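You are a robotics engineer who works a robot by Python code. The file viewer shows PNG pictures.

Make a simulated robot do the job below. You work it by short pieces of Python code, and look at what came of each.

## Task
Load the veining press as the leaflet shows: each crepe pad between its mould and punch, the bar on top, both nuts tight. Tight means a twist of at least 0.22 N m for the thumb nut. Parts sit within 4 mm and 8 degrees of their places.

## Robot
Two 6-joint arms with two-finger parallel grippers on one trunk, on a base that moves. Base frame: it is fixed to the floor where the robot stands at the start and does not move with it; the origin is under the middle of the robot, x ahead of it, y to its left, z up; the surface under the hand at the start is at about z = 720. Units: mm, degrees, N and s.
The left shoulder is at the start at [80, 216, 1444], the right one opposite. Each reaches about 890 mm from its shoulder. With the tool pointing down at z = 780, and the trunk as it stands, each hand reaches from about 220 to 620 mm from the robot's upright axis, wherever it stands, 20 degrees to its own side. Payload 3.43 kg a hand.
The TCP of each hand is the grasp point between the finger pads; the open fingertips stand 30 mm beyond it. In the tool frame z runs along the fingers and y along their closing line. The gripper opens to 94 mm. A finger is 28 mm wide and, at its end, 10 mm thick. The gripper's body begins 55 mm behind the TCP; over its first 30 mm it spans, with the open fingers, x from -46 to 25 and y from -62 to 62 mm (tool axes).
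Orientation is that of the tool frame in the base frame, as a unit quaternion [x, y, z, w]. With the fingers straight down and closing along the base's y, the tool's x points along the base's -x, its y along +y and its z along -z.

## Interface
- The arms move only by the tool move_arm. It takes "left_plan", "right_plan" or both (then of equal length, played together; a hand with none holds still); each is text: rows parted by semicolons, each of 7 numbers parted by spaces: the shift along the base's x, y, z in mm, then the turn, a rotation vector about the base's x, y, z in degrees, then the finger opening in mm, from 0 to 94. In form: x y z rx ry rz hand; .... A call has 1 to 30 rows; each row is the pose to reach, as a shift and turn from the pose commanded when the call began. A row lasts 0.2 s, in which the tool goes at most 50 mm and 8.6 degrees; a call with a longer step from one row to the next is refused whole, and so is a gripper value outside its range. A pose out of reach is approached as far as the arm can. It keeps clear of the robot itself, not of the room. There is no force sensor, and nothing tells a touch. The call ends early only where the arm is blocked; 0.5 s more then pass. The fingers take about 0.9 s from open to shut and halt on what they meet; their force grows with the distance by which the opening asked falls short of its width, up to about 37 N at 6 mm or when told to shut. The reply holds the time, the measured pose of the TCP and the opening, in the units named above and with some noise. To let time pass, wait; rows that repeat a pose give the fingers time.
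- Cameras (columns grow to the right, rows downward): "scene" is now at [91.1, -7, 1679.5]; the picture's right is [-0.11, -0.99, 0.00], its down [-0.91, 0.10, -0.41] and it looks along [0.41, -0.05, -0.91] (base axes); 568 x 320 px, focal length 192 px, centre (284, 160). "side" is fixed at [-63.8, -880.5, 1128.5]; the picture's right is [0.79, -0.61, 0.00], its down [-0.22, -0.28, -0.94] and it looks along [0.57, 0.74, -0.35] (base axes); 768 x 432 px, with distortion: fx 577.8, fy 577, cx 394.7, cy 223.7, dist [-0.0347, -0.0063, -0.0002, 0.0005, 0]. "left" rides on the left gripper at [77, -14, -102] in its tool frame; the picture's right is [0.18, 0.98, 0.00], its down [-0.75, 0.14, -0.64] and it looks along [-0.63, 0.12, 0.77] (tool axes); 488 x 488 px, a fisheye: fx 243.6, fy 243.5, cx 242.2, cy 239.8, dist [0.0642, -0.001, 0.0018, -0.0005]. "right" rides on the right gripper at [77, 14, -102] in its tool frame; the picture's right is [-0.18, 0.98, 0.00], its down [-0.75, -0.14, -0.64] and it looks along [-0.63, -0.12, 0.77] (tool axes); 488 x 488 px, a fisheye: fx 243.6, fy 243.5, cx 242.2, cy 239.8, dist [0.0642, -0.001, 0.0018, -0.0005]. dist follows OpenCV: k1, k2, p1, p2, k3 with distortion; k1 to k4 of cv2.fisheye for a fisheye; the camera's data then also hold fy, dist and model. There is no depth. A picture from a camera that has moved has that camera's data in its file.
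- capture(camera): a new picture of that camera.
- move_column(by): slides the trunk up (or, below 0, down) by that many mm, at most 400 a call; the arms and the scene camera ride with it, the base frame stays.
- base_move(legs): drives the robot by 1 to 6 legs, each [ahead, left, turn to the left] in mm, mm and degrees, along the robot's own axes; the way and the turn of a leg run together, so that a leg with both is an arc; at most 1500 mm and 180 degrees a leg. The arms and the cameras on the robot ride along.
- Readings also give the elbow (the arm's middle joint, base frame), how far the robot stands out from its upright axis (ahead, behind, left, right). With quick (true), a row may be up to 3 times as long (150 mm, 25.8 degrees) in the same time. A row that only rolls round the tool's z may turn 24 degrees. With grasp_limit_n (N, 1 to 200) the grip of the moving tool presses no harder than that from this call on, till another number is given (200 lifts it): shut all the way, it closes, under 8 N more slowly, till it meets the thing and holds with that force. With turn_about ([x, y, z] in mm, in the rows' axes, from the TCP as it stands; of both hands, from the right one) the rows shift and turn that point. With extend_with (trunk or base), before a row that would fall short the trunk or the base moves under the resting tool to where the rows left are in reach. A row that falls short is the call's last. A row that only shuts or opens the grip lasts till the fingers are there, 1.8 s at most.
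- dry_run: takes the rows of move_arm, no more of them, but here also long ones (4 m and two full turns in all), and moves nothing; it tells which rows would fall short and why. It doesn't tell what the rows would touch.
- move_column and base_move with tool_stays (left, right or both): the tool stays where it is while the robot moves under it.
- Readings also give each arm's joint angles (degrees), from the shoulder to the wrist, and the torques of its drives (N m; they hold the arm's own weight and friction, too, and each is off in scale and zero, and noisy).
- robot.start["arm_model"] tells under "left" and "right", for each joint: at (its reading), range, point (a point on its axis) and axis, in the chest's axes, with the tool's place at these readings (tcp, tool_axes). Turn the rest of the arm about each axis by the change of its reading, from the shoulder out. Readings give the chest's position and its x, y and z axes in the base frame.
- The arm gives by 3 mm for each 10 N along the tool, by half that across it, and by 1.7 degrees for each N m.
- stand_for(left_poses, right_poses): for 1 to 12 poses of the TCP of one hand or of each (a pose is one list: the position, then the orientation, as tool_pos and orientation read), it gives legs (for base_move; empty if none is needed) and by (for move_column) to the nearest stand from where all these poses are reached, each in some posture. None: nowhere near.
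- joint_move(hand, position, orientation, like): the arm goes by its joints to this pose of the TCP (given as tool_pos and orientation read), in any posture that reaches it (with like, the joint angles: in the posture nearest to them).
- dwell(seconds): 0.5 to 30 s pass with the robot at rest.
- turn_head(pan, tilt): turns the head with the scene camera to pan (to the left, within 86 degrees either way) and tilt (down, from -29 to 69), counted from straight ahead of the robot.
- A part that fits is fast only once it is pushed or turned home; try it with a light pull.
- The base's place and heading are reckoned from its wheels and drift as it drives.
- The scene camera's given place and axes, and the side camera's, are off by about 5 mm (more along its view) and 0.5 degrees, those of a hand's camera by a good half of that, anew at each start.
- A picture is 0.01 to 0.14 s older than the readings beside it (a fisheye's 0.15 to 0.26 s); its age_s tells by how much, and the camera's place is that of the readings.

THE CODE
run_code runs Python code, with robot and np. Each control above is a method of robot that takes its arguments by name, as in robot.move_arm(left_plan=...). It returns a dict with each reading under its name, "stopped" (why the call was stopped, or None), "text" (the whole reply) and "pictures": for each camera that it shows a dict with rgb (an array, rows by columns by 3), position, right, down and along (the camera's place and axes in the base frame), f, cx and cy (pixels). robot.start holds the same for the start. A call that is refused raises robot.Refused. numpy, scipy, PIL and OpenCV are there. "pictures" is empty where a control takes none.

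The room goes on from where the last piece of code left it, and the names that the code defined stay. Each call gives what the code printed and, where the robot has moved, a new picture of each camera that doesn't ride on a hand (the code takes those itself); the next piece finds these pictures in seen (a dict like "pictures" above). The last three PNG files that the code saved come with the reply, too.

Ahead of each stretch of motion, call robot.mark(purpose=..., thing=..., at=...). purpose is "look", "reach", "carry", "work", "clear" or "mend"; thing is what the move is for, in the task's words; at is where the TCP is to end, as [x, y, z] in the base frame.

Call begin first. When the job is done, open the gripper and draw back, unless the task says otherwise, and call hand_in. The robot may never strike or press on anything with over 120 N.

Request:
begin()

```text
The code runs in /workdir/runs/start0.
time: 0.0
left_tool_pos: [531.9, 6.7, 975.5]
left_orientation: [0.0, 1.0, 0.0, 0.0]
left_grip_width: 94.2
left_joint angles: [-24.9, 24.2, 0.0, 81.8, 0.0, -105.9, 24.9]
left_joint torques: [1.27, 16.63, 0.28, 6.02, 0.26, 0.0, -0.19]
left_elbow: [245.3, 139.1, 1129.1]
right_tool_pos: [293.0, -395.6, 973.8]
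right_orientation: [0.0, 1.0, 0.0, 0.0]
right_grip_width: 93.9
right_joint angles: [40.1, -9.8, 0.0, 124.5, 0.0, -114.8, -40.1]
right_joint torques: [0.08, 5.69, -0.25, 6.51, 0.07, 0.0, -0.03]
right_elbow: [59.9, -198.9, 1077.2]
trunk travel left (down, up): [-775.0, 65.0]
robot x, y, heading: [3.6, 2.1, 0.0]
stands out: [582.0, 333.0, 308.0, 458.0]
chest position: [1.2, -0.2, 1444.0]
chest axes: [[1.0, 0.0, -0.0002], [0.0, 1.0, 0.0001], [0.0002, -0.0001, 1.0]]
head pan, tilt: [-6.4, 65.7]
at 0 s; pictures: scene, side
```

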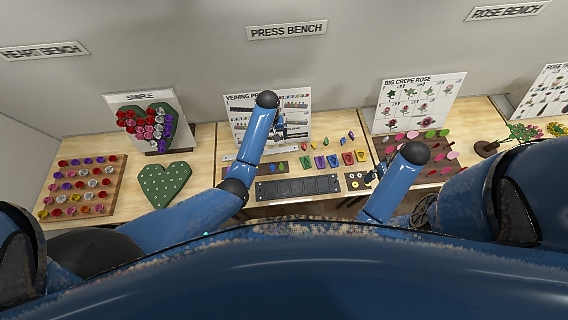

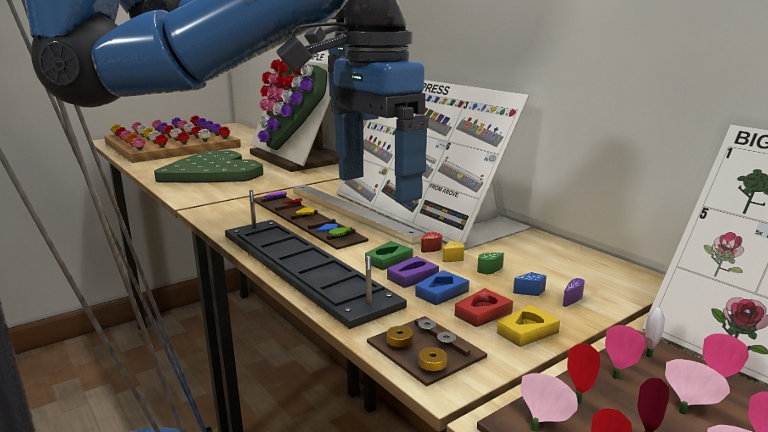

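```python
from PIL import Image
import cv2, json
print(robot.start.keys())
print(robot.start['arm_model'])
def save(p,name,scale=1,crop=None):
    im=Image.fromarray(np.asarray(p['rgb']).astype(np.uint8))
    if crop: im=im.crop(crop)
    if scale!=1: im=im.resize((int(im.width*scale),int(im.height*scale)),Image.LANCZOS)
    im.save(name)
P={}
for c in ['left','right','scene','side']:
    r=robot.capture(camera=c)
    p=r['pictures'][c]; P[c]=p
    print(c,{k:v for k,v in p.items() if k!='rgb'})
save(P['left'],'l.png',2);save(P['right'],'r.png',2);save(P['scene'],'s.png',4,(190,70,420,230))
```

```text
dict_keys(['stopped', 'text', 'time', 'left_tool_pos', 'left_orientation', 'left_grip_width', 'left_joint angles', 'left_joint torques', 'left_elbow', 'right_tool_pos', 'right_orientation', 'right_grip_width', 'right_joint angles', 'right_joint torques', 'right_elbow', 'trunk travel left (down, up)', 'robot x, y, heading', 'stands out', 'chest position', 'chest axes', 'head pan, tilt', 'pictures', 'arm_model'])
{'left': {'at': [-24.89, 24.16, 0.0, 81.78, -0.01, -105.95, 24.88], 'range': [[-107.0, 107.0], [-66.0, 124.0], [0.0, 0.0], [2.0, 147.0], [-164.0, 164.0], [-115.0, 115.0], [-172.0, 172.0]], 'point': [[79.7, 215.7, 102.1], [79.7, 215.7, 0.2], [120.1, 197.0, -99.0], [245.0, 139.0, -315.3], [342.9, 93.6, -322.9], [531.2, 6.2, -263.6], [531.2, 6.2, -333.6]], 'axis': [[-0.0002, 0.0001, 1.0], [-0.4209, -0.9071, 0.0], [0.0, 0.0, 0.0], [-0.4209, -0.9071, 0.0], [-0.8721, 0.4047, -0.2749], [-0.4209, -0.9071, -0.0002], [-0.0002, -0.0001, 1.0]], 'slides': [False, False, False, False, False, False, False], 'tcp': [531.2, 6.3, -468.6], 'tool_axes': [[-1.0, 0.0002, -0.0002], [0.0002, 1.0, 0.0001], [0.0002, 0.0001, -1.0]]}, 'right': {'at': [40.15, -9.76, 0.0, 124.54, 0.0, -114.78,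 -40.13], 'range': [[-107.0, 107.0], [-66.0, 124.0], [0.0, 0.0], [2.0, 147.0], [-164.0, 164.0], [-115.0, 115.0], [-172.0, 172.0]], 'point': [[79.7, -215.5, 102.1], [79.7, -215.5, 0.2], [65.7, -203.7, -106.9], [60.7, -199.5, -363.2], [143.1, -269.0, -354.2], [293.0, -395.4, -263.7], [293.0, -395.4, -333.7]], 'axis': [[0.0002, -0.0001, -1.0], [-0.6448, -0.7644, -0.0001], [0.0, 0.0, 0.0], [-0.6448, -0.7644, -0.0001], [0.6939, -0.5854, 0.4193], [-0.6448, -0.7644, 0.0], [0.0002, -0.0001, -1.0]], 'slides': [False, False, False, False, False, False, False], 'tcp': [293.0, -395.4, -468.7], 'tool_axes': [[-1.0, 0.0003, -0.0002], [0.0003, 1.0, -0.0001], [0.0002, -0.0001, -1.0]]}}
left {'position': array([ 453. ,   -8. , 1076.5]), 'right': array([-0.1848,  0.9827,  0.0012]), 'down': array([0.7542, 0.141 , 0.6412]), 'along': array([ 0.63  ,  0.1194, -0.7673]), 'f': 243.6, 'cx': 242.2, 'cy': 239.8, 'fy': 243.5, 'dist': array([ 0.0642, -0.001 ,  0.0018, -0.0005]), 'model': 'fisheye', 'age_s': 0.235}
right {'position': array([ 215.7, -380.2, 1075.7]), 'right': array([1.849e-01, 9.828e-01, 2.000e-04]), 'down': array([ 0.7547, -0.1421,  0.6406]), 'along': array([ 0.6296, -0.1183, -0.7679]), 'f': 243.6, 'cx': 242.2, 'cy': 239.8, 'fy': 243.5, 'dist': array([ 0.0642, -0.001 ,  0.0018, -0.0005]), 'model': 'fisheye', 'age_s': 0.222}
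scene {'position': array([  91.1,   -7. , 1679.5]), 'right': array([-0.1119, -0.9937,  0.    ]), 'down': array([-0.9058,  0.102 , -0.4112]), 'along': array([ 0.4086, -0.046 , -0.9115]), 'f': 191.5, 'cx': 284.0, 'cy': 160.0, 'age_s': 0.041}
side {'position': array([ -63.8, -880.5, 1128.5]), 'right': array([ 0.7904, -0.6126,  0.    ]), 'down': array([-0.2151, -0.2775, -0.9363]), 'along': array([ 0.5736,  0.74  , -0.3511]), 'f': 577.8, 'cx': 394.7, 'cy': 223.7, 'fy': 577.0, 'dist': array([-0.0347, -0.0063, -0.0002,  0.0005,  0.    ]), 'model': 'radial', 'age_s': 0.055}
at 0 s; pictures: l.png, r.png, s.png
```

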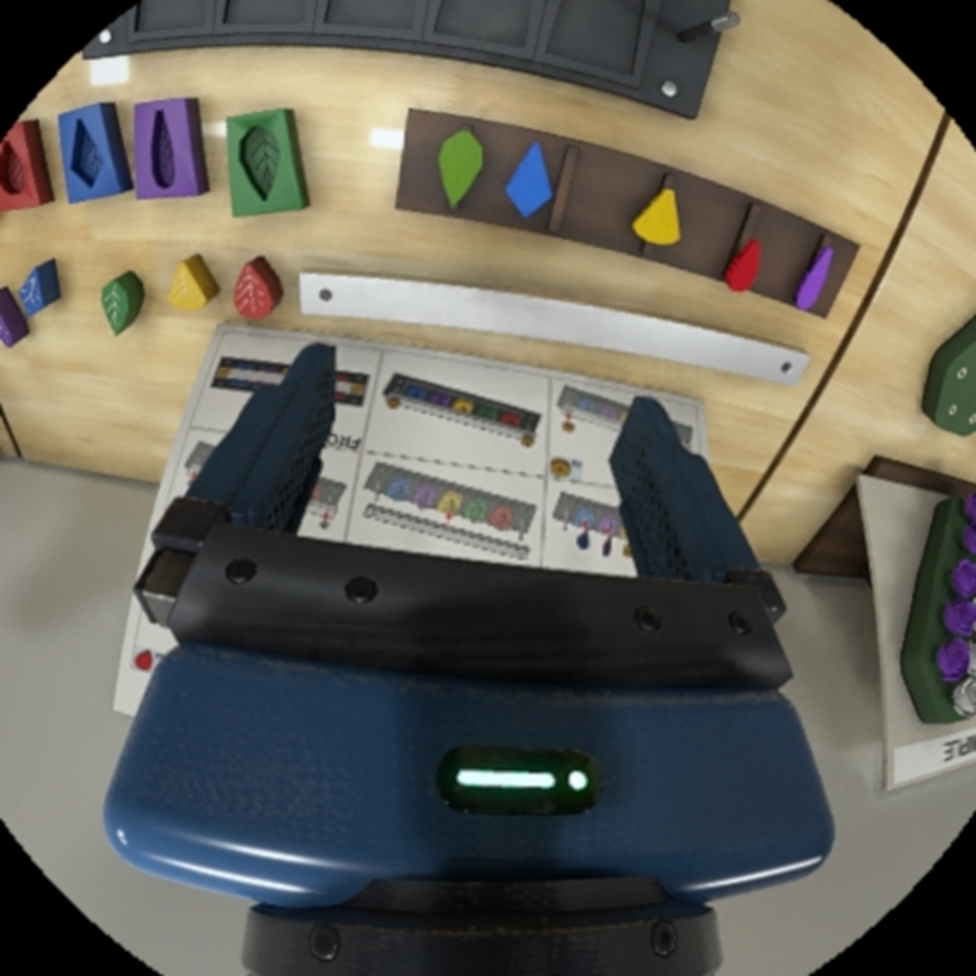

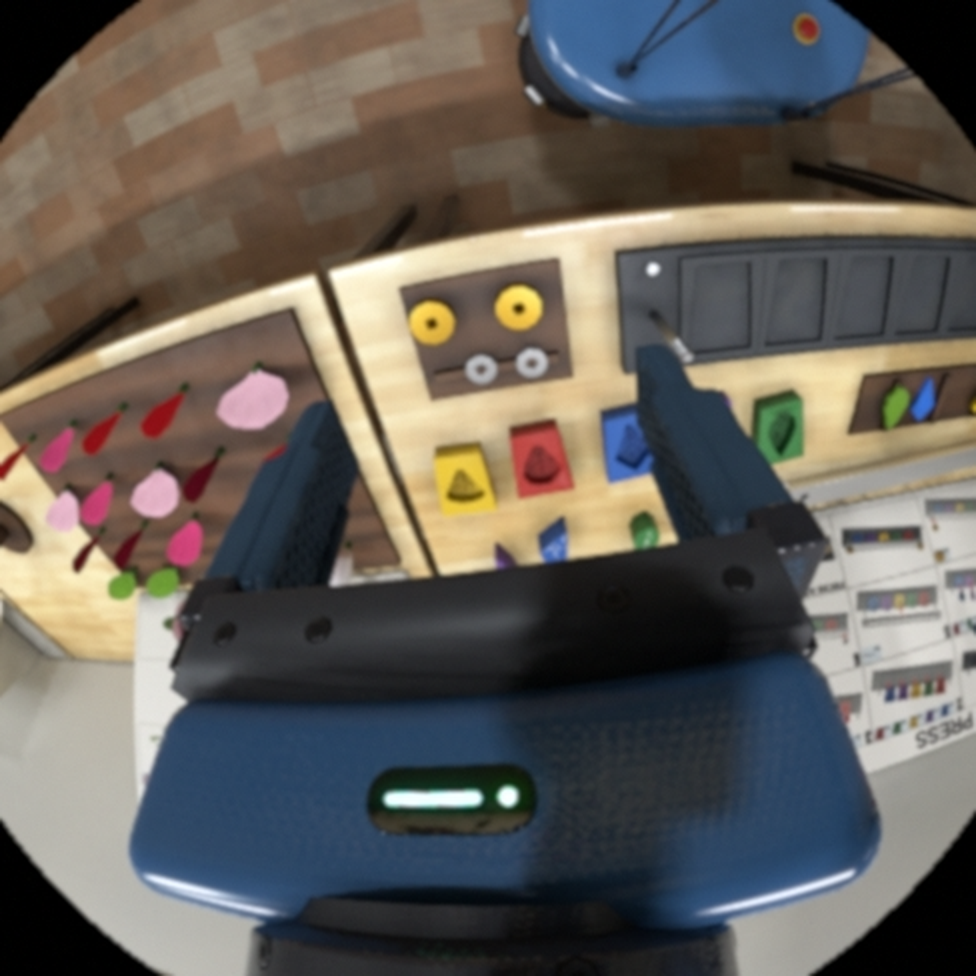

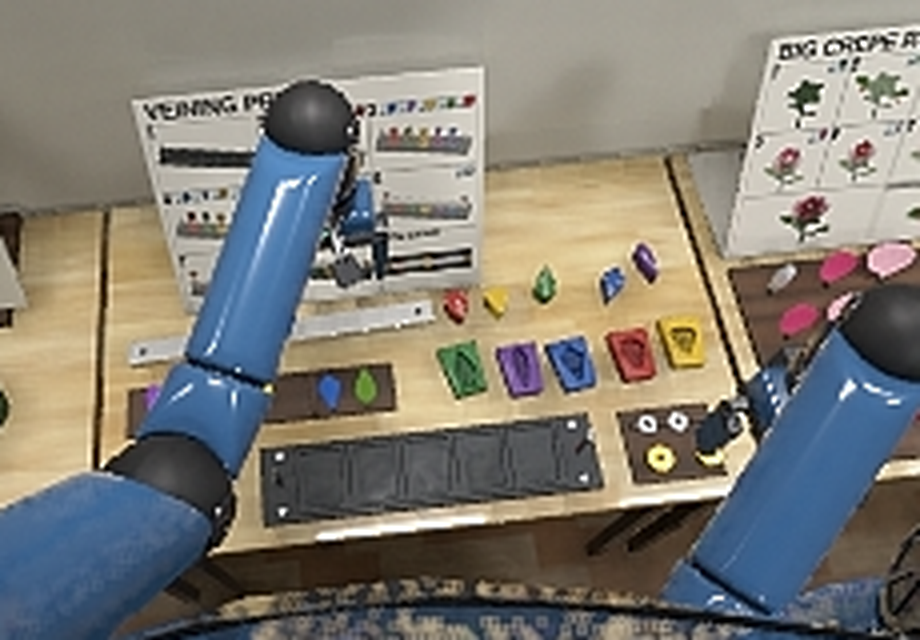

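```python
from scipy.spatial.transform import Rotation as Rot
def proj(p,X):
    X=np.asarray(X,float); d=X-p['position']
    x=d@p['right'];y=d@p['down'];z=d@p['along']
    m=p.get('model')
    if m=='fisheye':
        r=np.hypot(x,y); th=np.arctan2(r,z); k=p['dist']
        td=th*(1+k[0]*th**2+k[1]*th**4+k[2]*th**6+k[3]*th**8)
        s=td/np.maximum(r,1e-9)
        return np.stack([p['f']*x*s+p['cx'],p['fy']*y*s+p['cy']],-1)
    a=x/z;b=y/z
    if m=='radial':
        k=p['dist'];r2=a*a+b*b;c=1+k[0]*r2+k[1]*r2**2+k[4]*r2**3
        a,b=a*c+2*k[2]*a*b+k[3]*(r2+2*a*a),b*c+k[2]*(r2+2*b*b)+2*k[3]*a*b
    return np.stack([p['f']*a+p['cx'],p.get('fy',p['f'])*b+p['cy']],-1)
def ray(p,uv):
    uv=np.asarray(uv,float)
    a=(uv[...,0]-p['cx'])/p['f'];b=(uv[...,1]-p['cy'])/p.get('fy',p['f'])
    m=p.get('model')
    if m=='fisheye':
        td=np.hypot(a,b);th=td.copy();k=p['dist']
        for i in range(20): th=td/(1+k[0]*th**2+k[1]*th**4+k[2]*th**6+k[3]*th**8)
        s=np.sin(th)/np.maximum(td,1e-9); x,y,z=a*s,b*s,np.cos(th)
    else:
        x,y=a,b
        if m=='radial':
            k=p['dist']
            for i in range(20):
                r2=x*x+y*y;c=1+k[0]*r2+k[1]*r2**2+k[4]*r2**3
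                x,y=(a-2*k[2]*x*y-k[3]*(r2+2*x*x))/c,(b-k[2]*(r2+2*y*y)-2*k[3]*x*y)/c
        z=np.ones_like(x)
    d=np.asarray(x)[...,None]*p['right']+np.asarray(y)[...,None]*p['down']+np.asarray(z)[...,None]*p['along']
    return d/np.linalg.norm(d,axis=-1,keepdims=True)
def hit(p,uv,z):
    d=ray(p,uv);t=(z-p['position'][2])/d[...,2]
    return p['position']+d*np.asarray(t)[...,None]
def tri(obs):
    A=np.zeros((3,3));b=np.zeros(3)
    for p,uv in obs:
        d=ray(p,uv);M=np.eye(3)-np.outer(d,d);A+=M;b+=M@p['position']
    X=np.linalg.solve(A,b)
    return X,[np.round(proj(p,X)-uv,1) for p,uv in obs]
def warp(p,O,U,V,w,h):
    g=np.stack(np.meshgrid(np.arange(w),np.arange(h)),-1)
    X=np.asarray(O,float)+g[...,:1]*np.asarray(U,float)+g[...,1:]*np.asarray(V,float)
    uv=proj(p,X).astype(np.float32)
    return cv2.remap(np.asarray(p['rgb']).astype(np.uint8),uv[...,0],uv[...,1],cv2.INTER_CUBIC)
def top(p,x0,x1,y0,y1,z,s=2,grid=50,name=None):
    # picture: up = +x, right = -y
    w=int((y1-y0)*s);h=int((x1-x0)*s)
    im=warp(p,[x1,y1,z],[0,-1/s,0],[-1/s,0,0],w,h).copy()
    if grid:
        for x in np.arange(np.ceil(x0/grid)*grid,x1+.1,grid):
            r=int(round((x1-x)*s));cv2.line(im,(0,r),(10,r),(255,0,255),1);cv2.putText(im,'%d'%x,(12,r+4),0,0.4,(255,0,255),1)
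            for y in np.arange(np.ceil(y0/grid)*grid,y1+.1,grid):
                c=int(round((y1-y)*s));cv2.drawMarker(im,(c,r),(255,0,255),cv2.MARKER_CROSS,5,1)
        for y in np.arange(np.ceil(y0/grid)*grid,y1+.1,grid):
            c=int(round((y1-y)*s));cv2.line(im,(c,0),(c,10),(255,0,255),1);cv2.putText(im,'%d'%y,(c-12,22),0,0.4,(255,0,255),1)
    if name: Image.fromarray(im).save(name)
    return im
def avg(c,n=8):
    ps=[robot.capture(camera=c)['pictures'][c] for i in range(n)]
    p=dict(ps[0]);p['rgb']=np.mean([np.asarray(q['rgb'],float) for q in ps],0)
    for k in ['position','right','down','along']: p[k]=np.mean([q[k] for q in ps],0)
    return p
P0={c:avg(c) for c in ['left','right','scene','side']}
top(P0['left'],200,600,-450,300,720,1.8,name='a.png');top(P0['right'],200,600,-450,300,720,1.8,name='b.png')
save(P0['side'],'c.png',4,(320,60,560,260))
print(robot.capture(camera='side')['text'])
```

```text
taken
at 0 s; pictures: a.png, b.png, c.png
```

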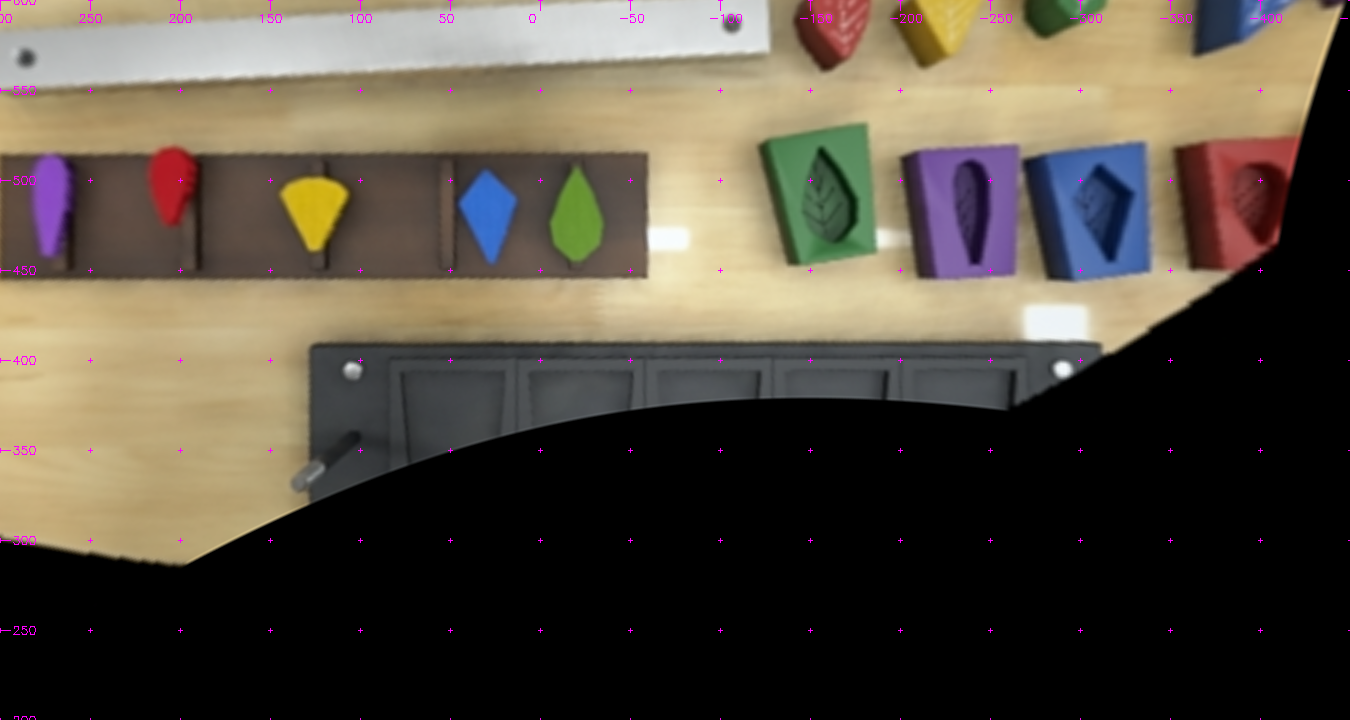

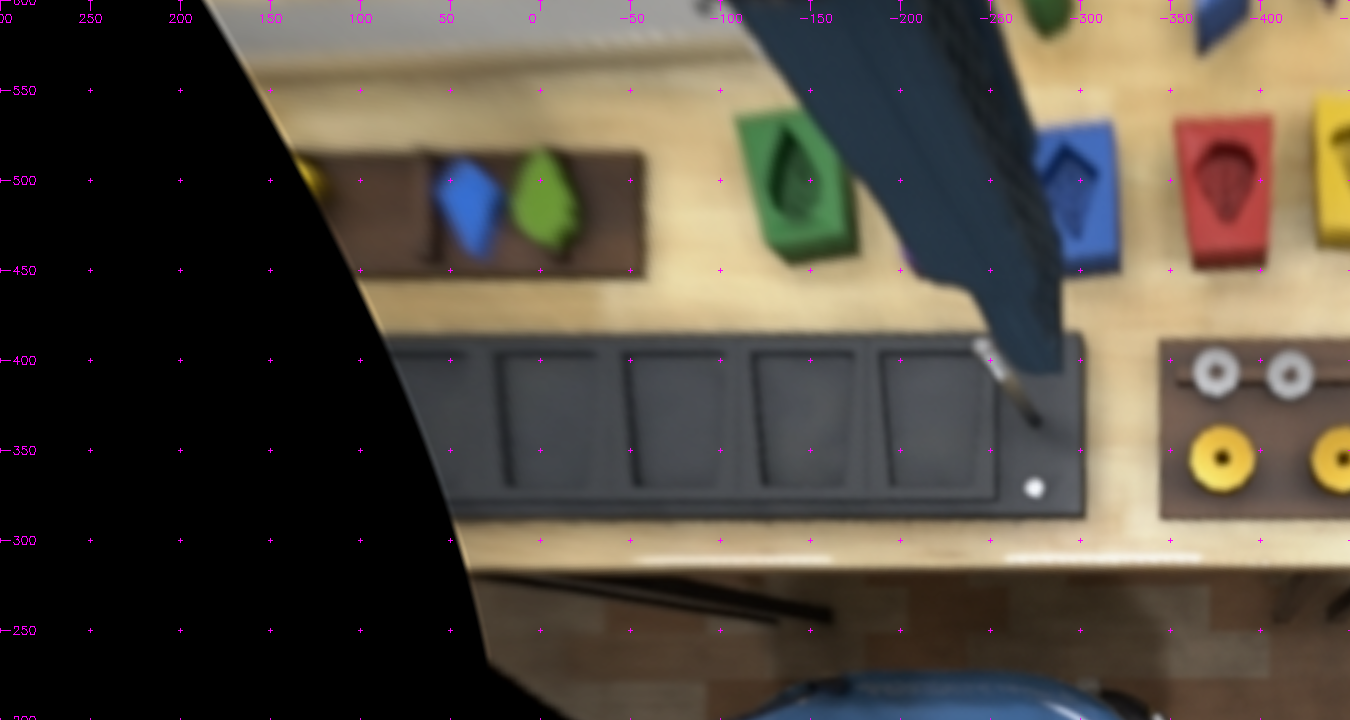

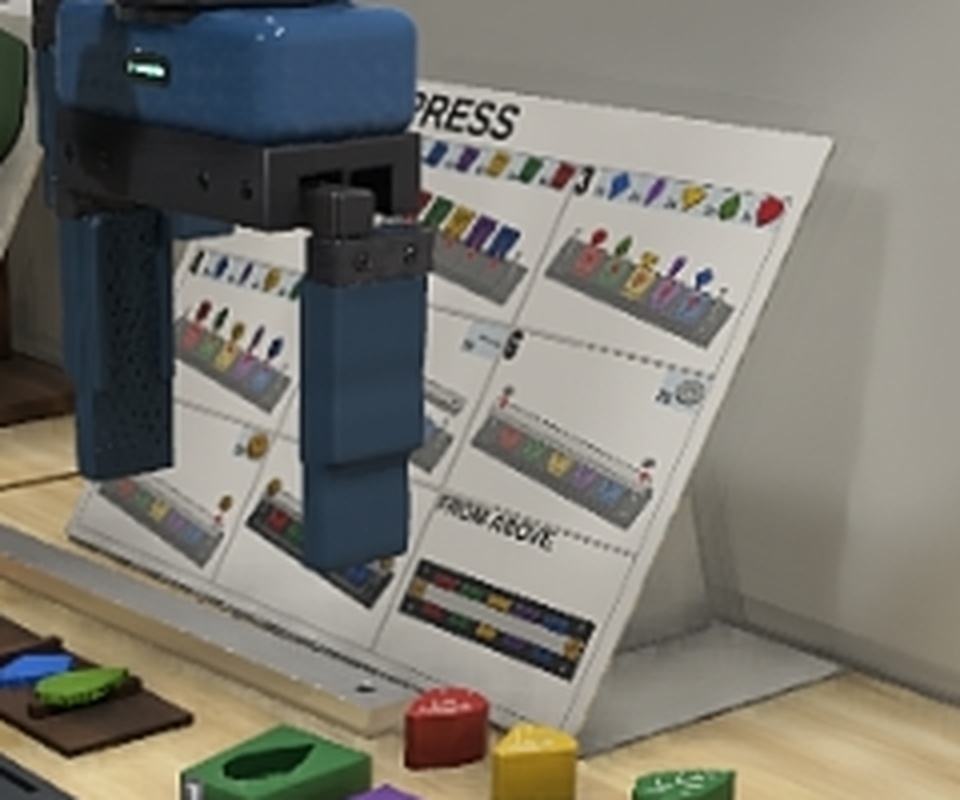

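```python
L,R,S,D=P0['left'],P0['right'],P0['scene'],P0['side']
print(tri([(L,(110,162.5)),(D,(320+575/4,60+748/4)),(S,(190+478/4,70+285/4))]))
print(tri([(L,(57.5,356)),(D,(320+835/4,60+138/4)),(S,(190+484/4,70+66/4))]))
print(tri([(L,(352.5,200)),(D,(320+68/4,60+538/4)),(S,(190+188/4,70+315/4))]))
save(D,'c.png',3,(200,160,620,420))
save(L,'a.png',4,(60,140,380,300))
```

```text
(array([ 619.97147115, -203.76911816,  724.3988275 ]), [array([-4.9, -0.8]), array([1.2, 0.9]), array([-1.7,  0.2])])
(array([ 770.73652347, -203.74364944,  984.24523111]), [array([-5.4, -0.6]), array([ 2.9, -0.4]), array([-2.1,  0.7])])
(array([612.72326544, 206.37826153, 728.62036593]), [array([-4.9, -2.4]), array([ 0.9, -2.3]), array([-1.4,  0.6])])
at 0 s; pictures: c.png, a.png
```

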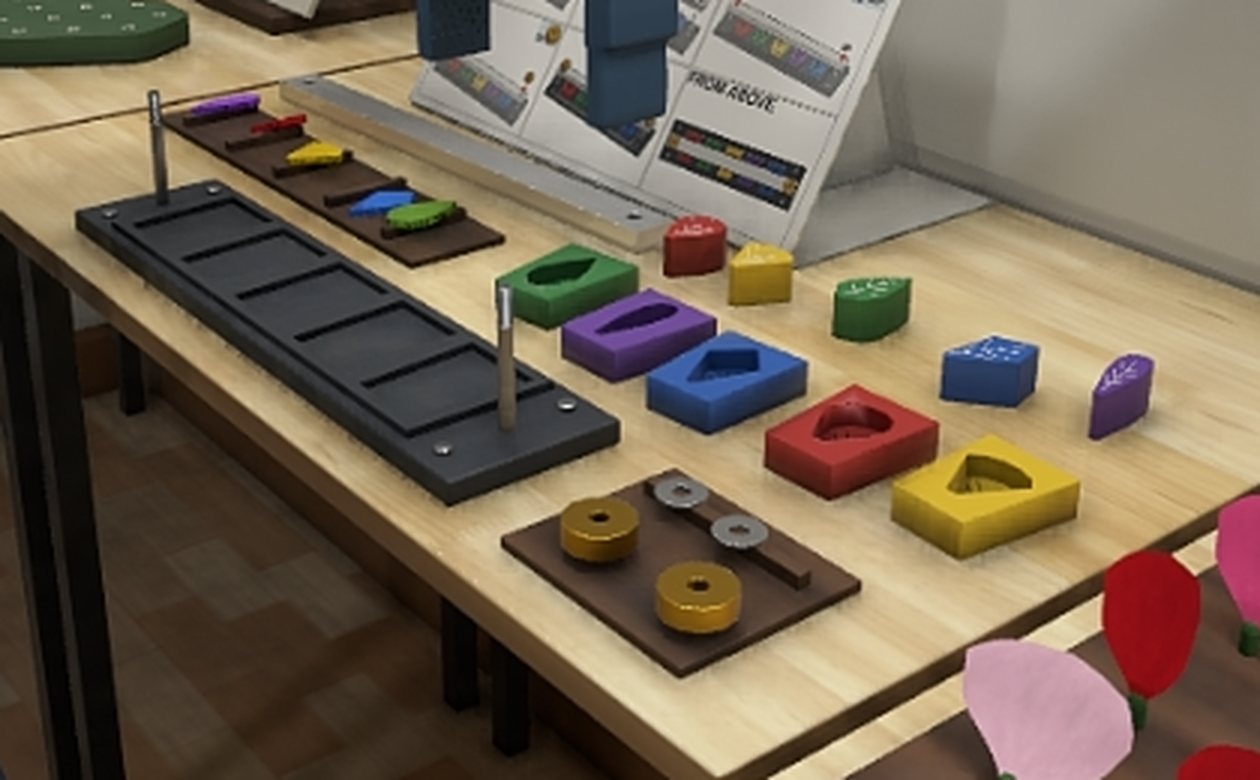

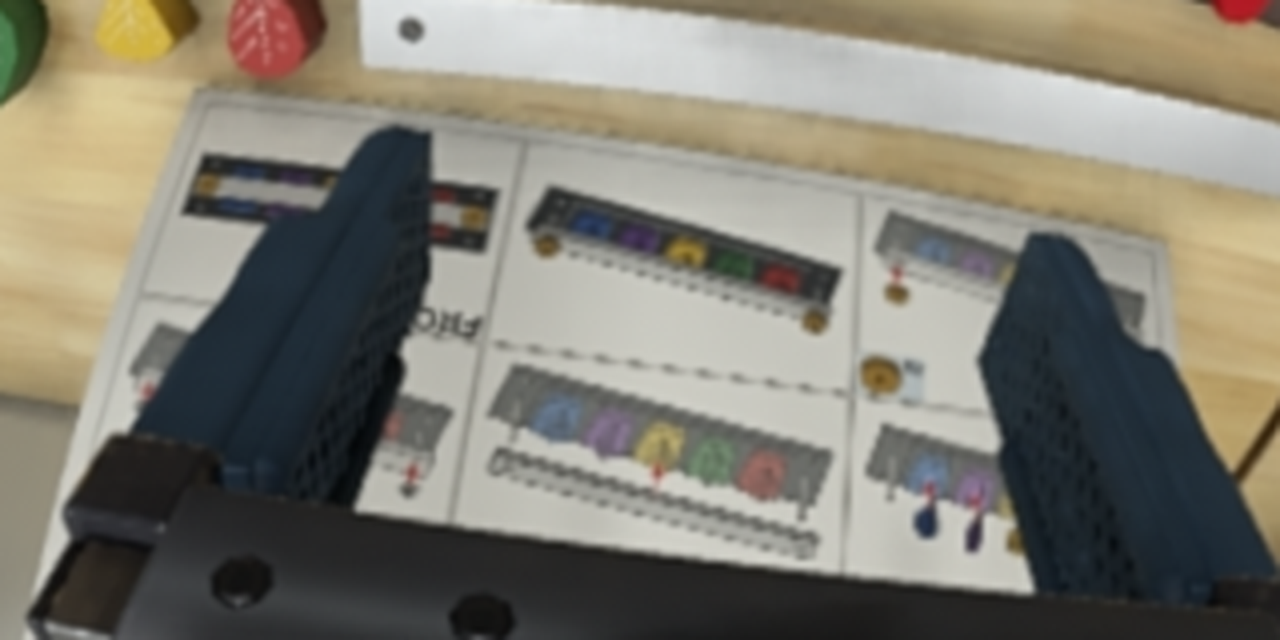

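```python
O=np.array([768,208,986.]);U=np.array([0,-1,0.]);V=np.array([620-770,0,724-984.]);V/=np.linalg.norm(V)
O=O-10*U-10*V
s=3
D=avg('side',24);S=avg('scene',24)
Image.fromarray(warp(D,O,U/s,V/s,430*s,320*s)).save('a.png')
Image.fromarray(warp(R,O,U/s,V/s,430*s,320*s)).save('b.png')
Image.fromarray(warp(L,O,U/s,V/s,430*s,320*s)).save('c.png')
```

```text
at 0 s; pictures: a.png, b.png, c.png
```

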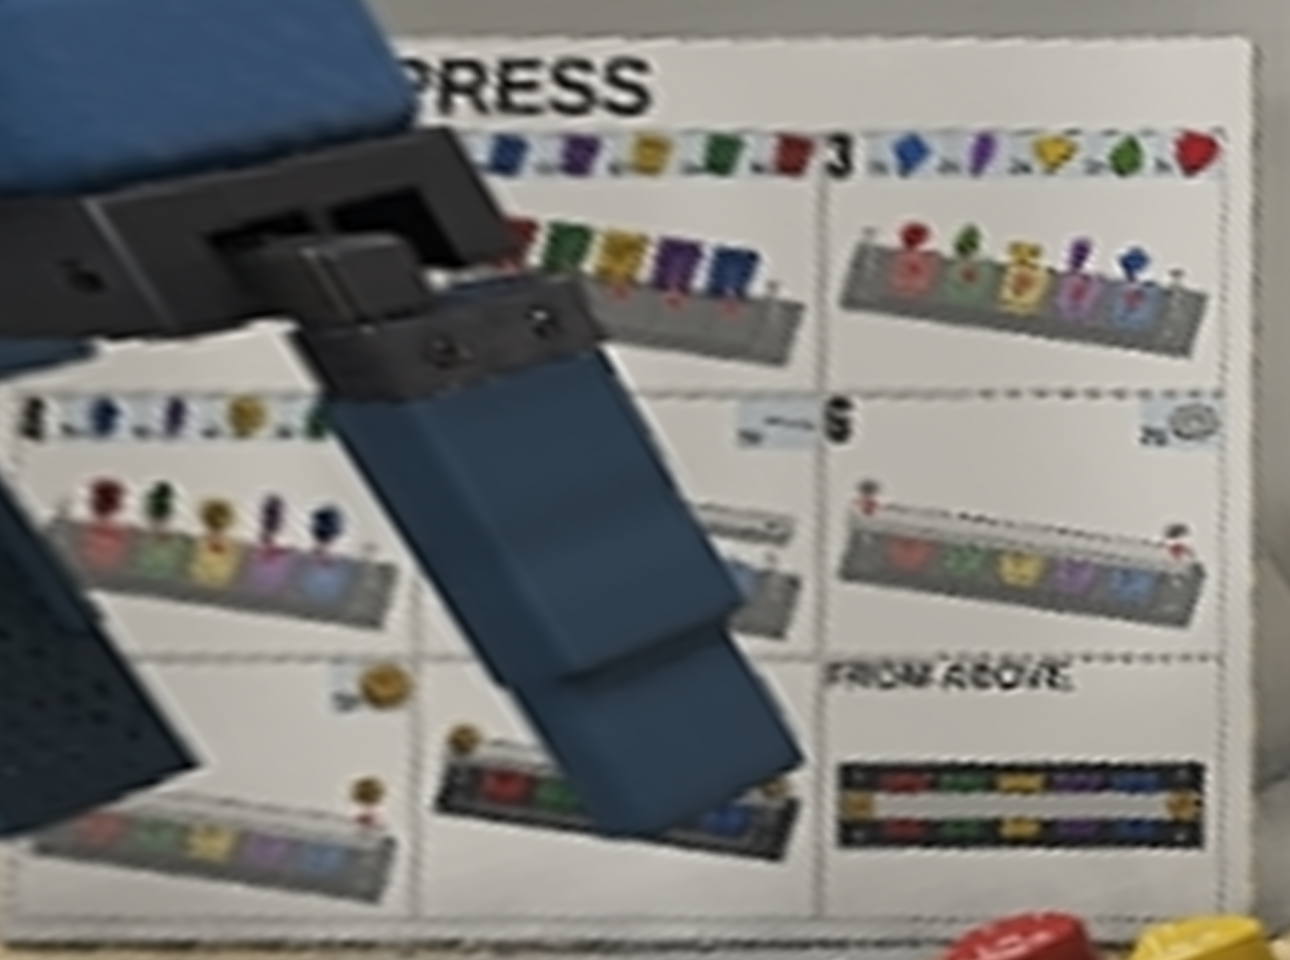

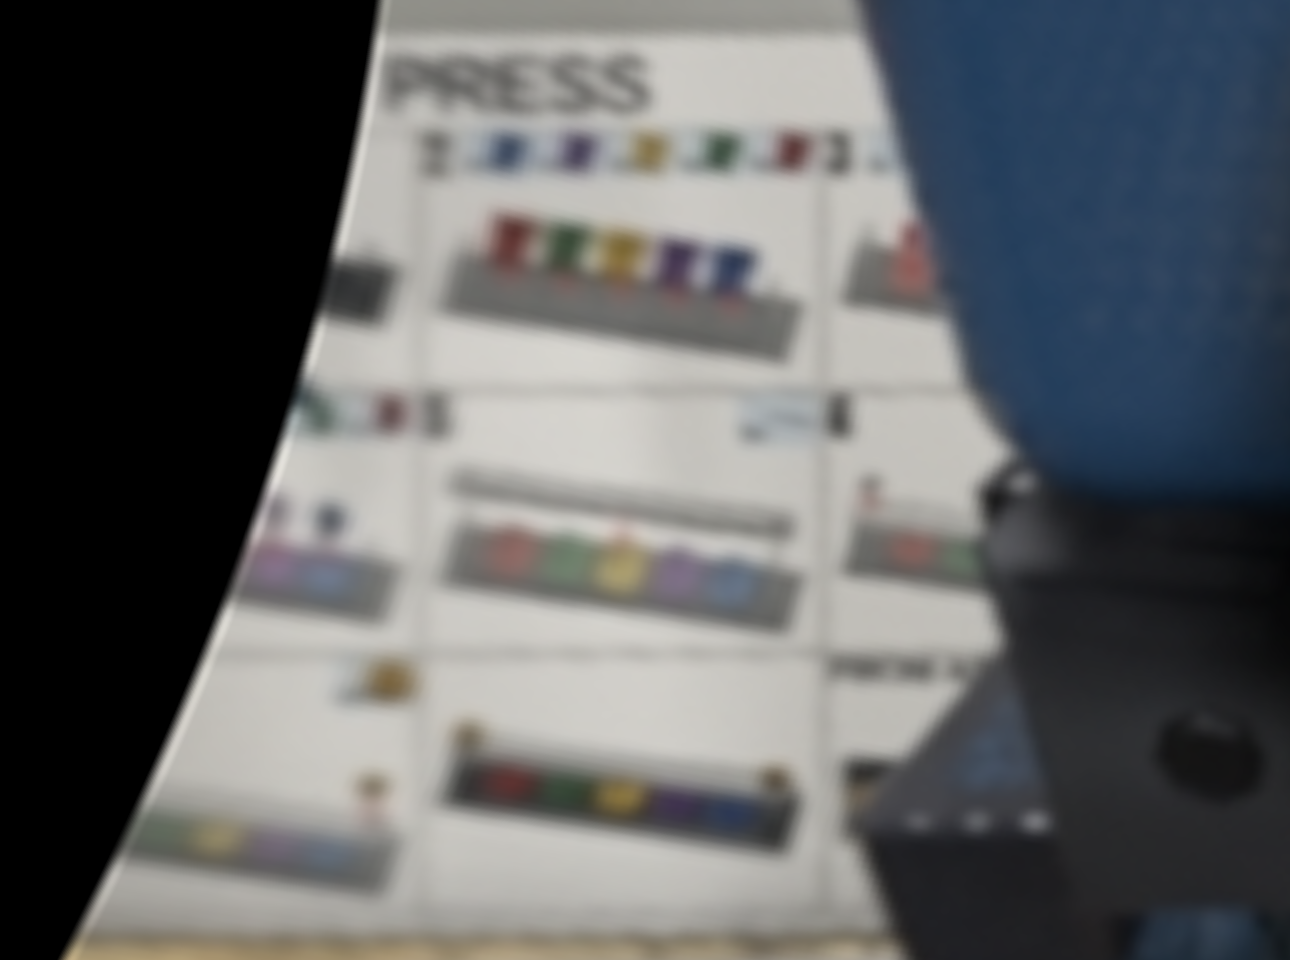

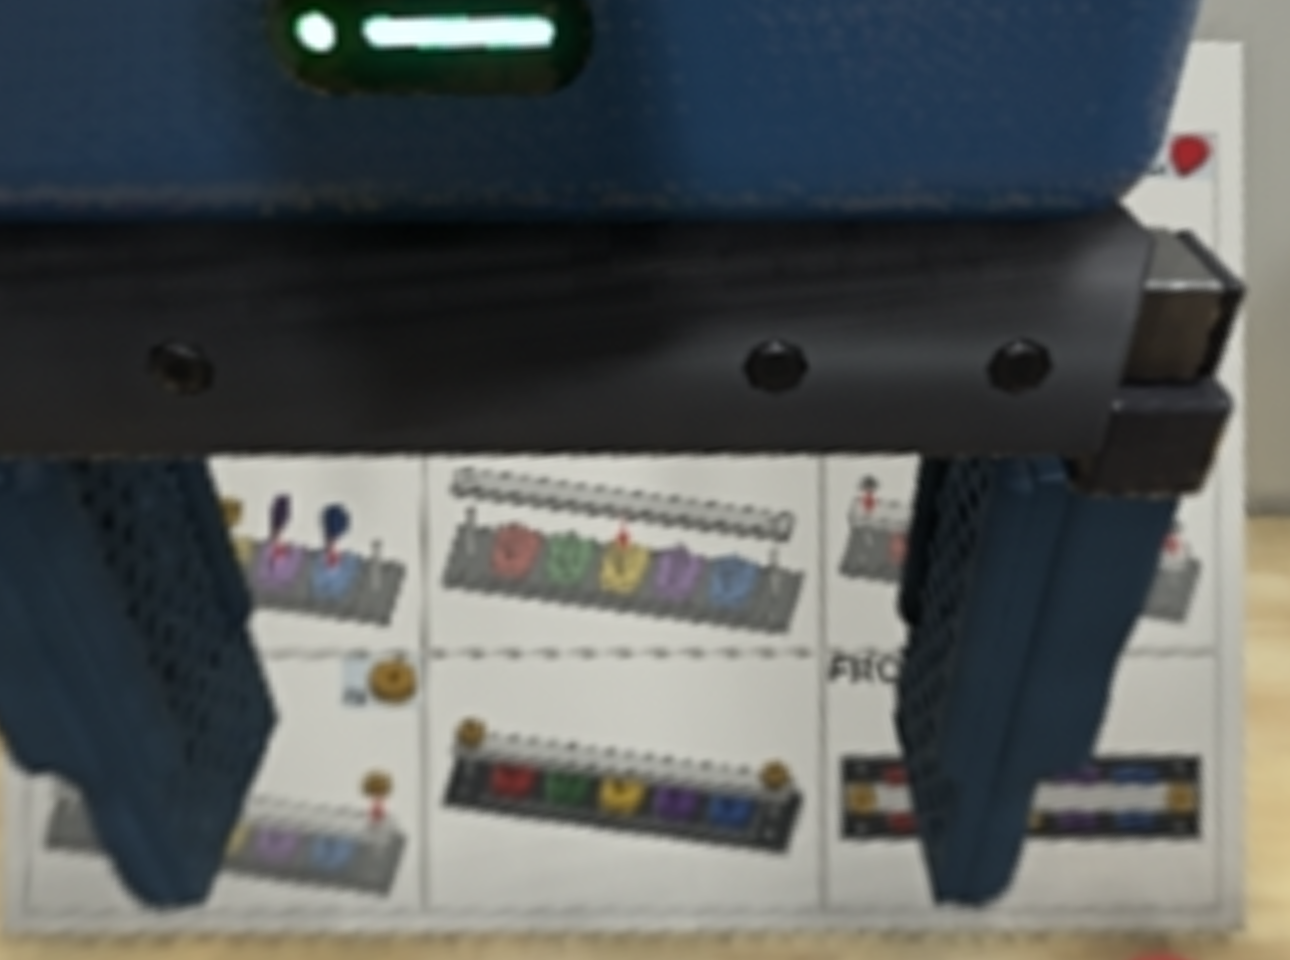

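```python
r=robot.capture(camera='left'); print({k:v for k,v in r.items() if k!='pictures'})
for c in ['left','right']:
    ps=[robot.capture(camera=c)['pictures'][c] for i in range(6)]
    for p in ps: print(p['position'],p['right'],p['along'],p['age_s'])
    print(np.std([np.asarray(p['rgb'],float) for p in ps],0).mean())
print(robot.start['text'])
print([a for a in dir(robot) if not a.startswith('_')])
top(L,430,640,-60,320,730,3.5,name='a.png');top(L,430,640,-480,-100,738,3.5,name='b.png')
save(D,'c.png',8,(240,180,380,260))
```

```text
{'stopped': None, 'text': 'taken', 'taken': ''}
[ 453.    -8.  1076.5] [-0.1848  0.9827  0.0012] [ 0.63    0.1194 -0.7673] 0.235
[ 453.    -8.  1076.5] [-0.1848  0.9827  0.0012] [ 0.63    0.1194 -0.7673] 0.235
[ 453.    -8.  1076.5] [-0.1848  0.9827  0.0012] [ 0.63    0.1194 -0.7673] 0.235
[ 453.    -8.  1076.5] [-0.1848  0.9827  0.0012] [ 0.63    0.1194 -0.7673] 0.235
[ 453.    -8.  1076.5] [-0.1848  0.9827  0.0012] [ 0.63    0.1194 -0.7673] 0.235
[ 453.    -8.  1076.5] [-0.1848  0.9827  0.0012] [ 0.63    0.1194 -0.7673] 0.235
4.2719753809956345
[ 215.7 -380.2 1075.7] [1.849e-01 9.828e-01 2.000e-04] [ 0.6296 -0.1183 -0.7679] 0.222
[ 215.7 -380.2 1075.7] [1.849e-01 9.828e-01 2.000e-04] [ 0.6296 -0.1183 -0.7679] 0.222
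[ 215.7 -380.2 1075.7] [1.849e-01 9.828e-01 2.000e-04] [ 0.6296 -0.1183 -0.7679] 0.222
[ 215.7 -380.2 1075.7] [1.849e-01 9.828e-01 2.000e-04] [ 0.6296 -0.1183 -0.7679] 0.222
[ 215.7 -380.2 1075.7] [1.849e-01 9.828e-01 2.000e-04] [ 0.6296 -0.1183 -0.7679] 0.222
[ 215.7 -380.2 1075.7] [1.849e-01 9.828e-01 2.000e-04] [ 0.6296 -0.1183 -0.7679] 0.222
2.694823544530113
time: 0.0
left_tool_pos: [531.9, 6.7, 975.5]
left_orientation: [0.0, 1.0, 0.0, 0.0]
left_grip_width: 94.2
left_joint angles: [-24.9, 24.2, 0.0, 81.8, 0.0, -105.9, 24.9]
left_joint torques: [1.27, 16.63, 0.28, 6.02, 0.26, 0.0, -0.19]
left_elbow: [245.3, 139.1, 1129.1]
right_tool_pos: [293.0, -395.6, 973.8]
right_orientation: [0.0, 1.0, 0.0, 0.0]
right_grip_width: 93.9
right_joint angles: [40.1, -9.8, 0.0, 124.5, 0.0, -114.8, -40.1]
right_joint torques: [0.08, 5.69, -0.25, 6.51, 0.07, 0.0, -0.03]
right_elbow: [59.9, -198.9, 1077.2]
trunk travel left (down, up): [-775.0, 65.0]
robot x, y, heading: [3.6, 2.1, 0.0]
stands out: [582.0, 333.0, 308.0, 458.0]
chest position: [1.2, -0.2, 1444.0]
chest axes: [[1.0, 0.0, -0.0002], [0.0, 1.0, 0.0001], [0.0002, -0.0001, 1.0]]
head pan, tilt: [-6.4, 65.7]
['Refused', 'start']
at 0 s; pictures: a.png, b.png, c.png
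```

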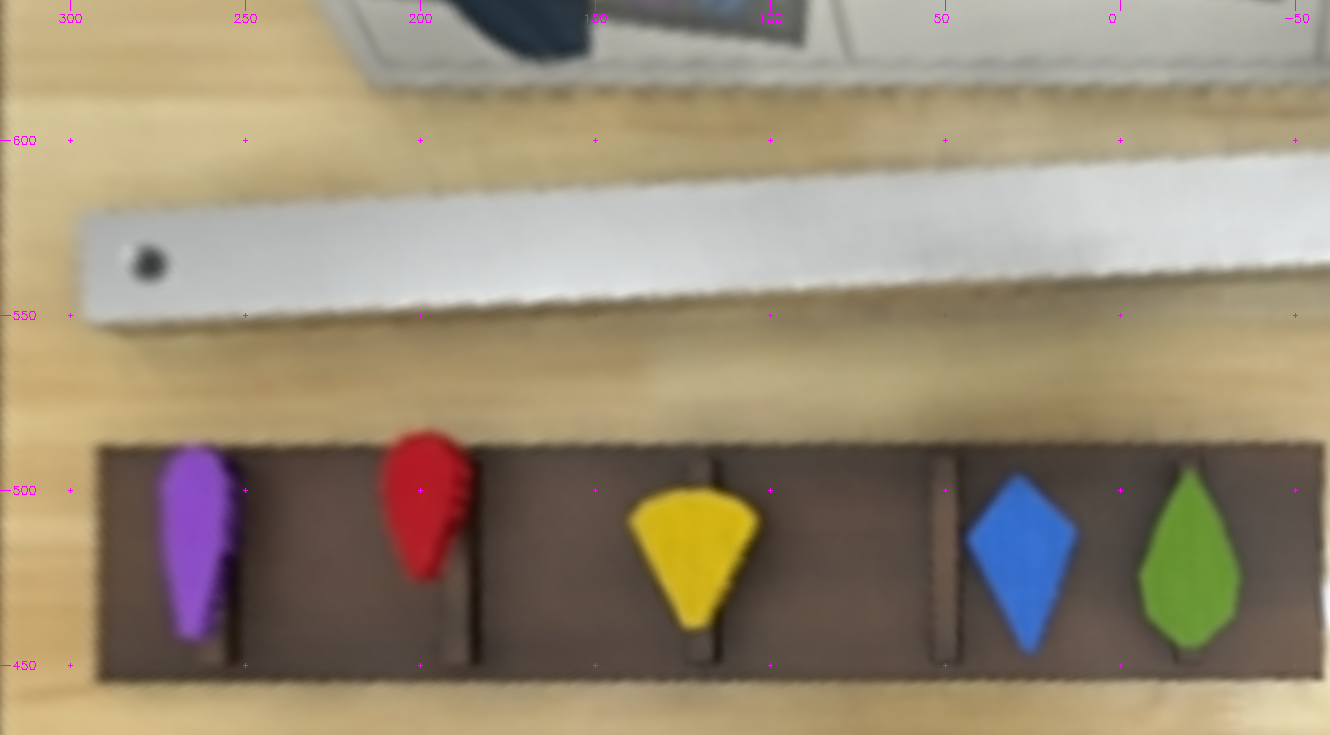

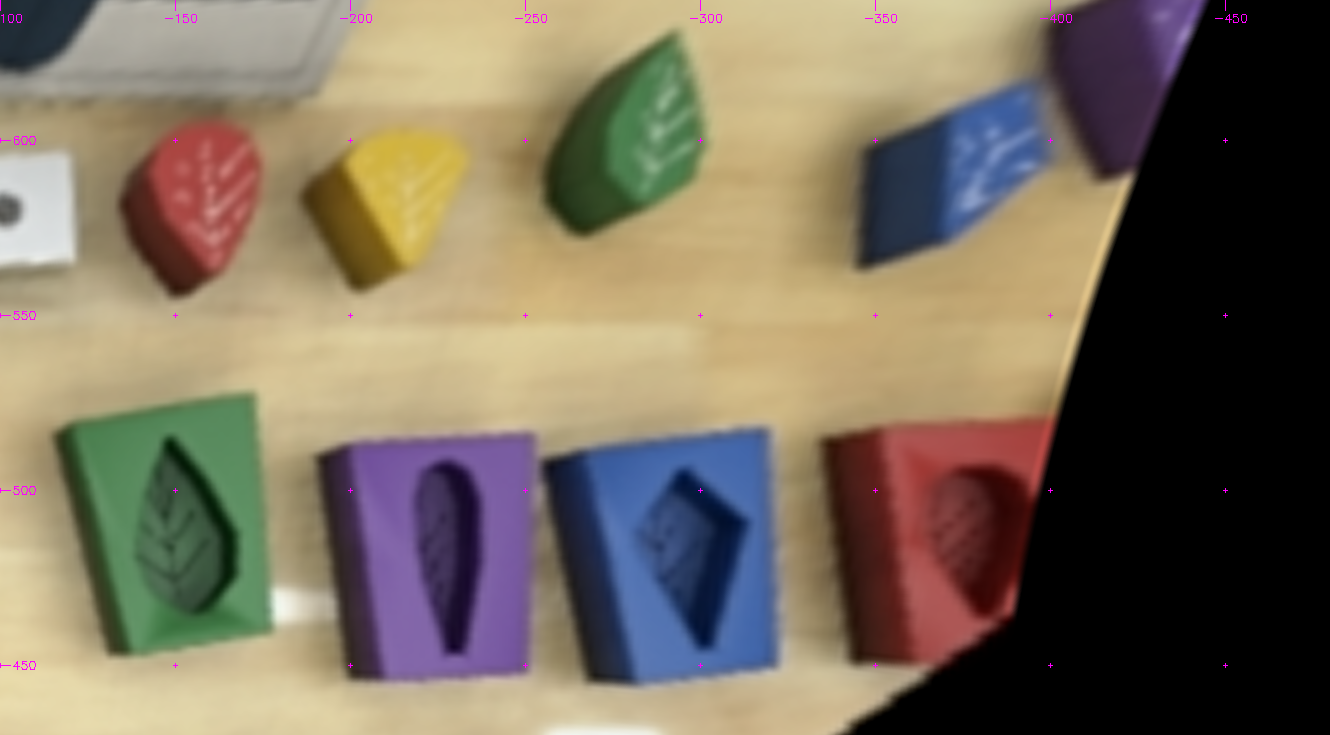

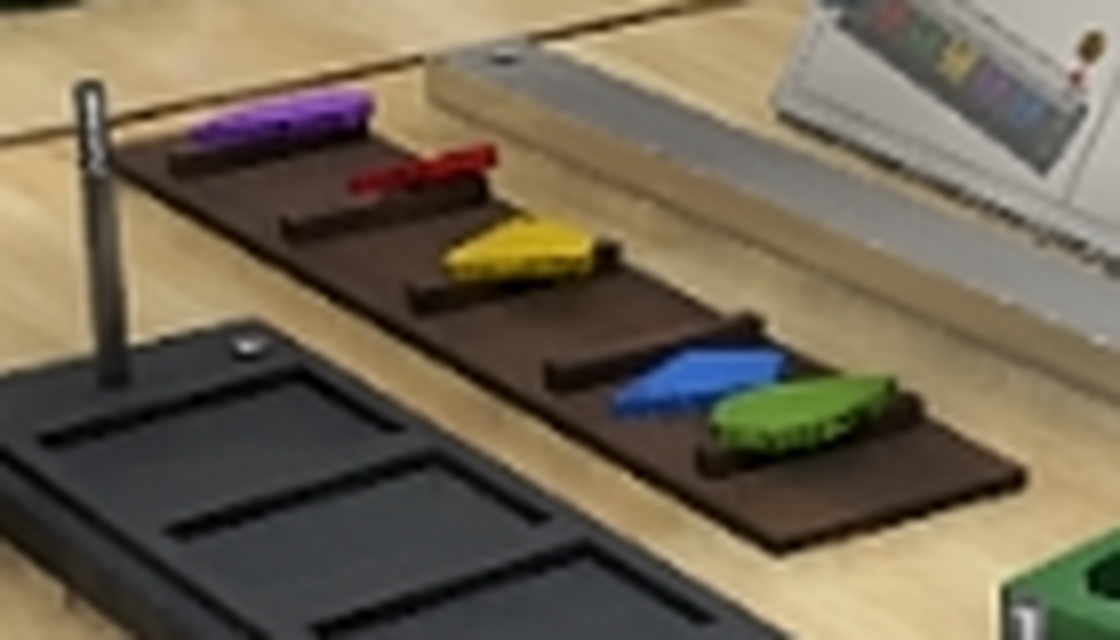

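```python
LOG=[];VIEWS={}
P0['side']=D;P0['scene']=S
last=robot.start
def note(r):
    global last
    last=r;LOG.append({k:v for k,v in r.items() if k!='pictures'})
    return r
def show(r,hands=('left','right')):
    print('t',r['time'],'stopped',r['stopped'],'chest',r['chest position'])
    for h in hands:
        q=r[h+'_orientation'];rv=(Rot.from_quat(q)*Rot.from_quat([0,1,0,0]).inv()).as_rotvec(degrees=True)
        print(h,r[h+'_tool_pos'],np.round(rv,2),'w',r[h+'_grip_width'],'j',r[h+'_joint angles'],'tq',r[h+'_joint torques'])
def snap(c,name,n=10):
    p=avg(c,n);p['cam']=c
    if c in('left','right'):
        p['tcp']=np.array(last[c+'_tool_pos'],float);p['quat']=np.array(last[c+'_orientation'],float);p['w']=last[c+'_grip_width'];p['joints']=np.array(last[c+'_joint angles']);p['chest']=np.array(last['chest position'])
    VIEWS[name]=p;return p
snap('left','L0');snap('right','R0')
r=robot.dry_run(right_plan='194 15 -200 0 0 90 94');print(r['text'])
r=robot.dry_run(right_plan='207 -60 -215 0 0 90 94');print(r['text'])
r=robot.dry_run(right_plan='317 -35 -210 0 0 0 94');print(r['text'])
```

```text
every row is in reach
every row is in reach
right hand would fall short: row 1 (row 1: the arm is stretched; short by 62.0 mm and 0.0 degrees; the last pose is in reach with the trunk moved by -200.0 mm; with extend_with the robot looks for a place from which the rows are in reach)
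at 0 s; pictures: scene, side
```

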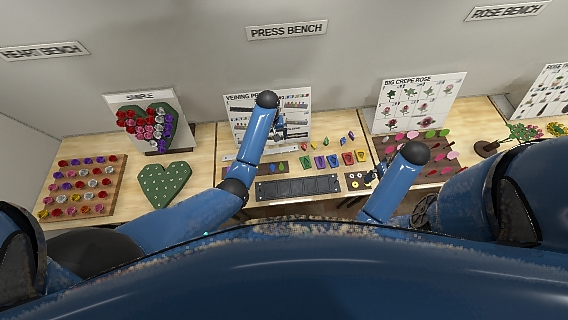

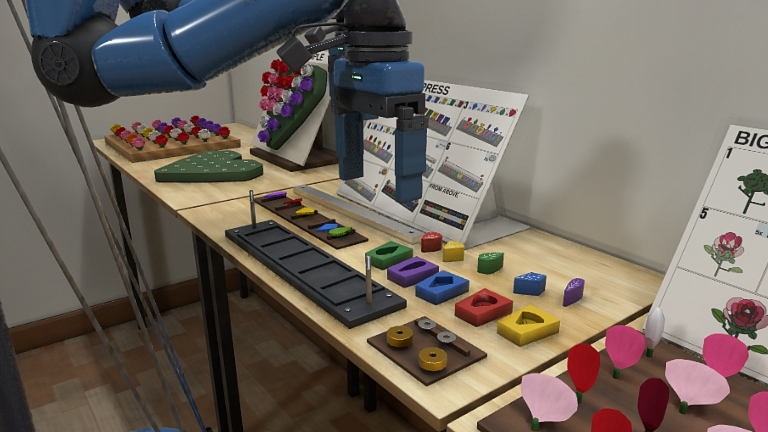

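```python
robot.mark(purpose='reach',thing='red mould',at=[293,-396,864])
r=note(robot.move_column(by=-110));show(r)
l=snap('left','L1');rr=snap('right','R1')
for p in (VIEWS['L0'],l,VIEWS['R0'],rr): print(p['position'],p['position']-p['tcp'],p['right'],p['along'])
save(l,'a.png',2);save(rr,'b.png',2)
```

```text
t 1.9 stopped None chest [0.3, 1.2, 1332.5]
left [531.6, 5.4, 865.2] [0. 0. 0.] w 94.2 j [-24.9, 24.2, 0.0, 81.9, 0.0, -106.1, 24.9] tq [1.14, 16.44, 0.46, 5.9, 0.26, 0.05, -0.16]
right [293.3, -395.2, 864.9] [0. 0. 0.] w 93.9 j [40.1, -9.6, 0.0, 124.6, 0.0, -114.9, -40.1] tq [0.08, 5.21, -0.25, 6.27, 0.06, 0.07, -0.04]
[ 453.    -8.  1076.5] [-78.9 -14.7 101. ] [-0.1848  0.9827  0.0012] [ 0.63    0.1194 -0.7673]
[453.7  -7.1 968. ] [-77.9 -12.5 102.8] [-1.831e-01  9.830e-01  9.000e-04] [ 0.6321  0.1185 -0.7657]
[ 215.7 -380.2 1075.7] [-77.3  15.4 101.9] [1.849e-01 9.828e-01 2.000e-04] [ 0.6296 -0.1183 -0.7679]
[ 217.5 -381.4  966. ] [-75.8  13.8 101.1] [1.839e-01 9.829e-01 7.000e-04] [ 0.6311 -0.1176 -0.7667]
at 2 s; pictures: scene, side, a.png, b.png
```

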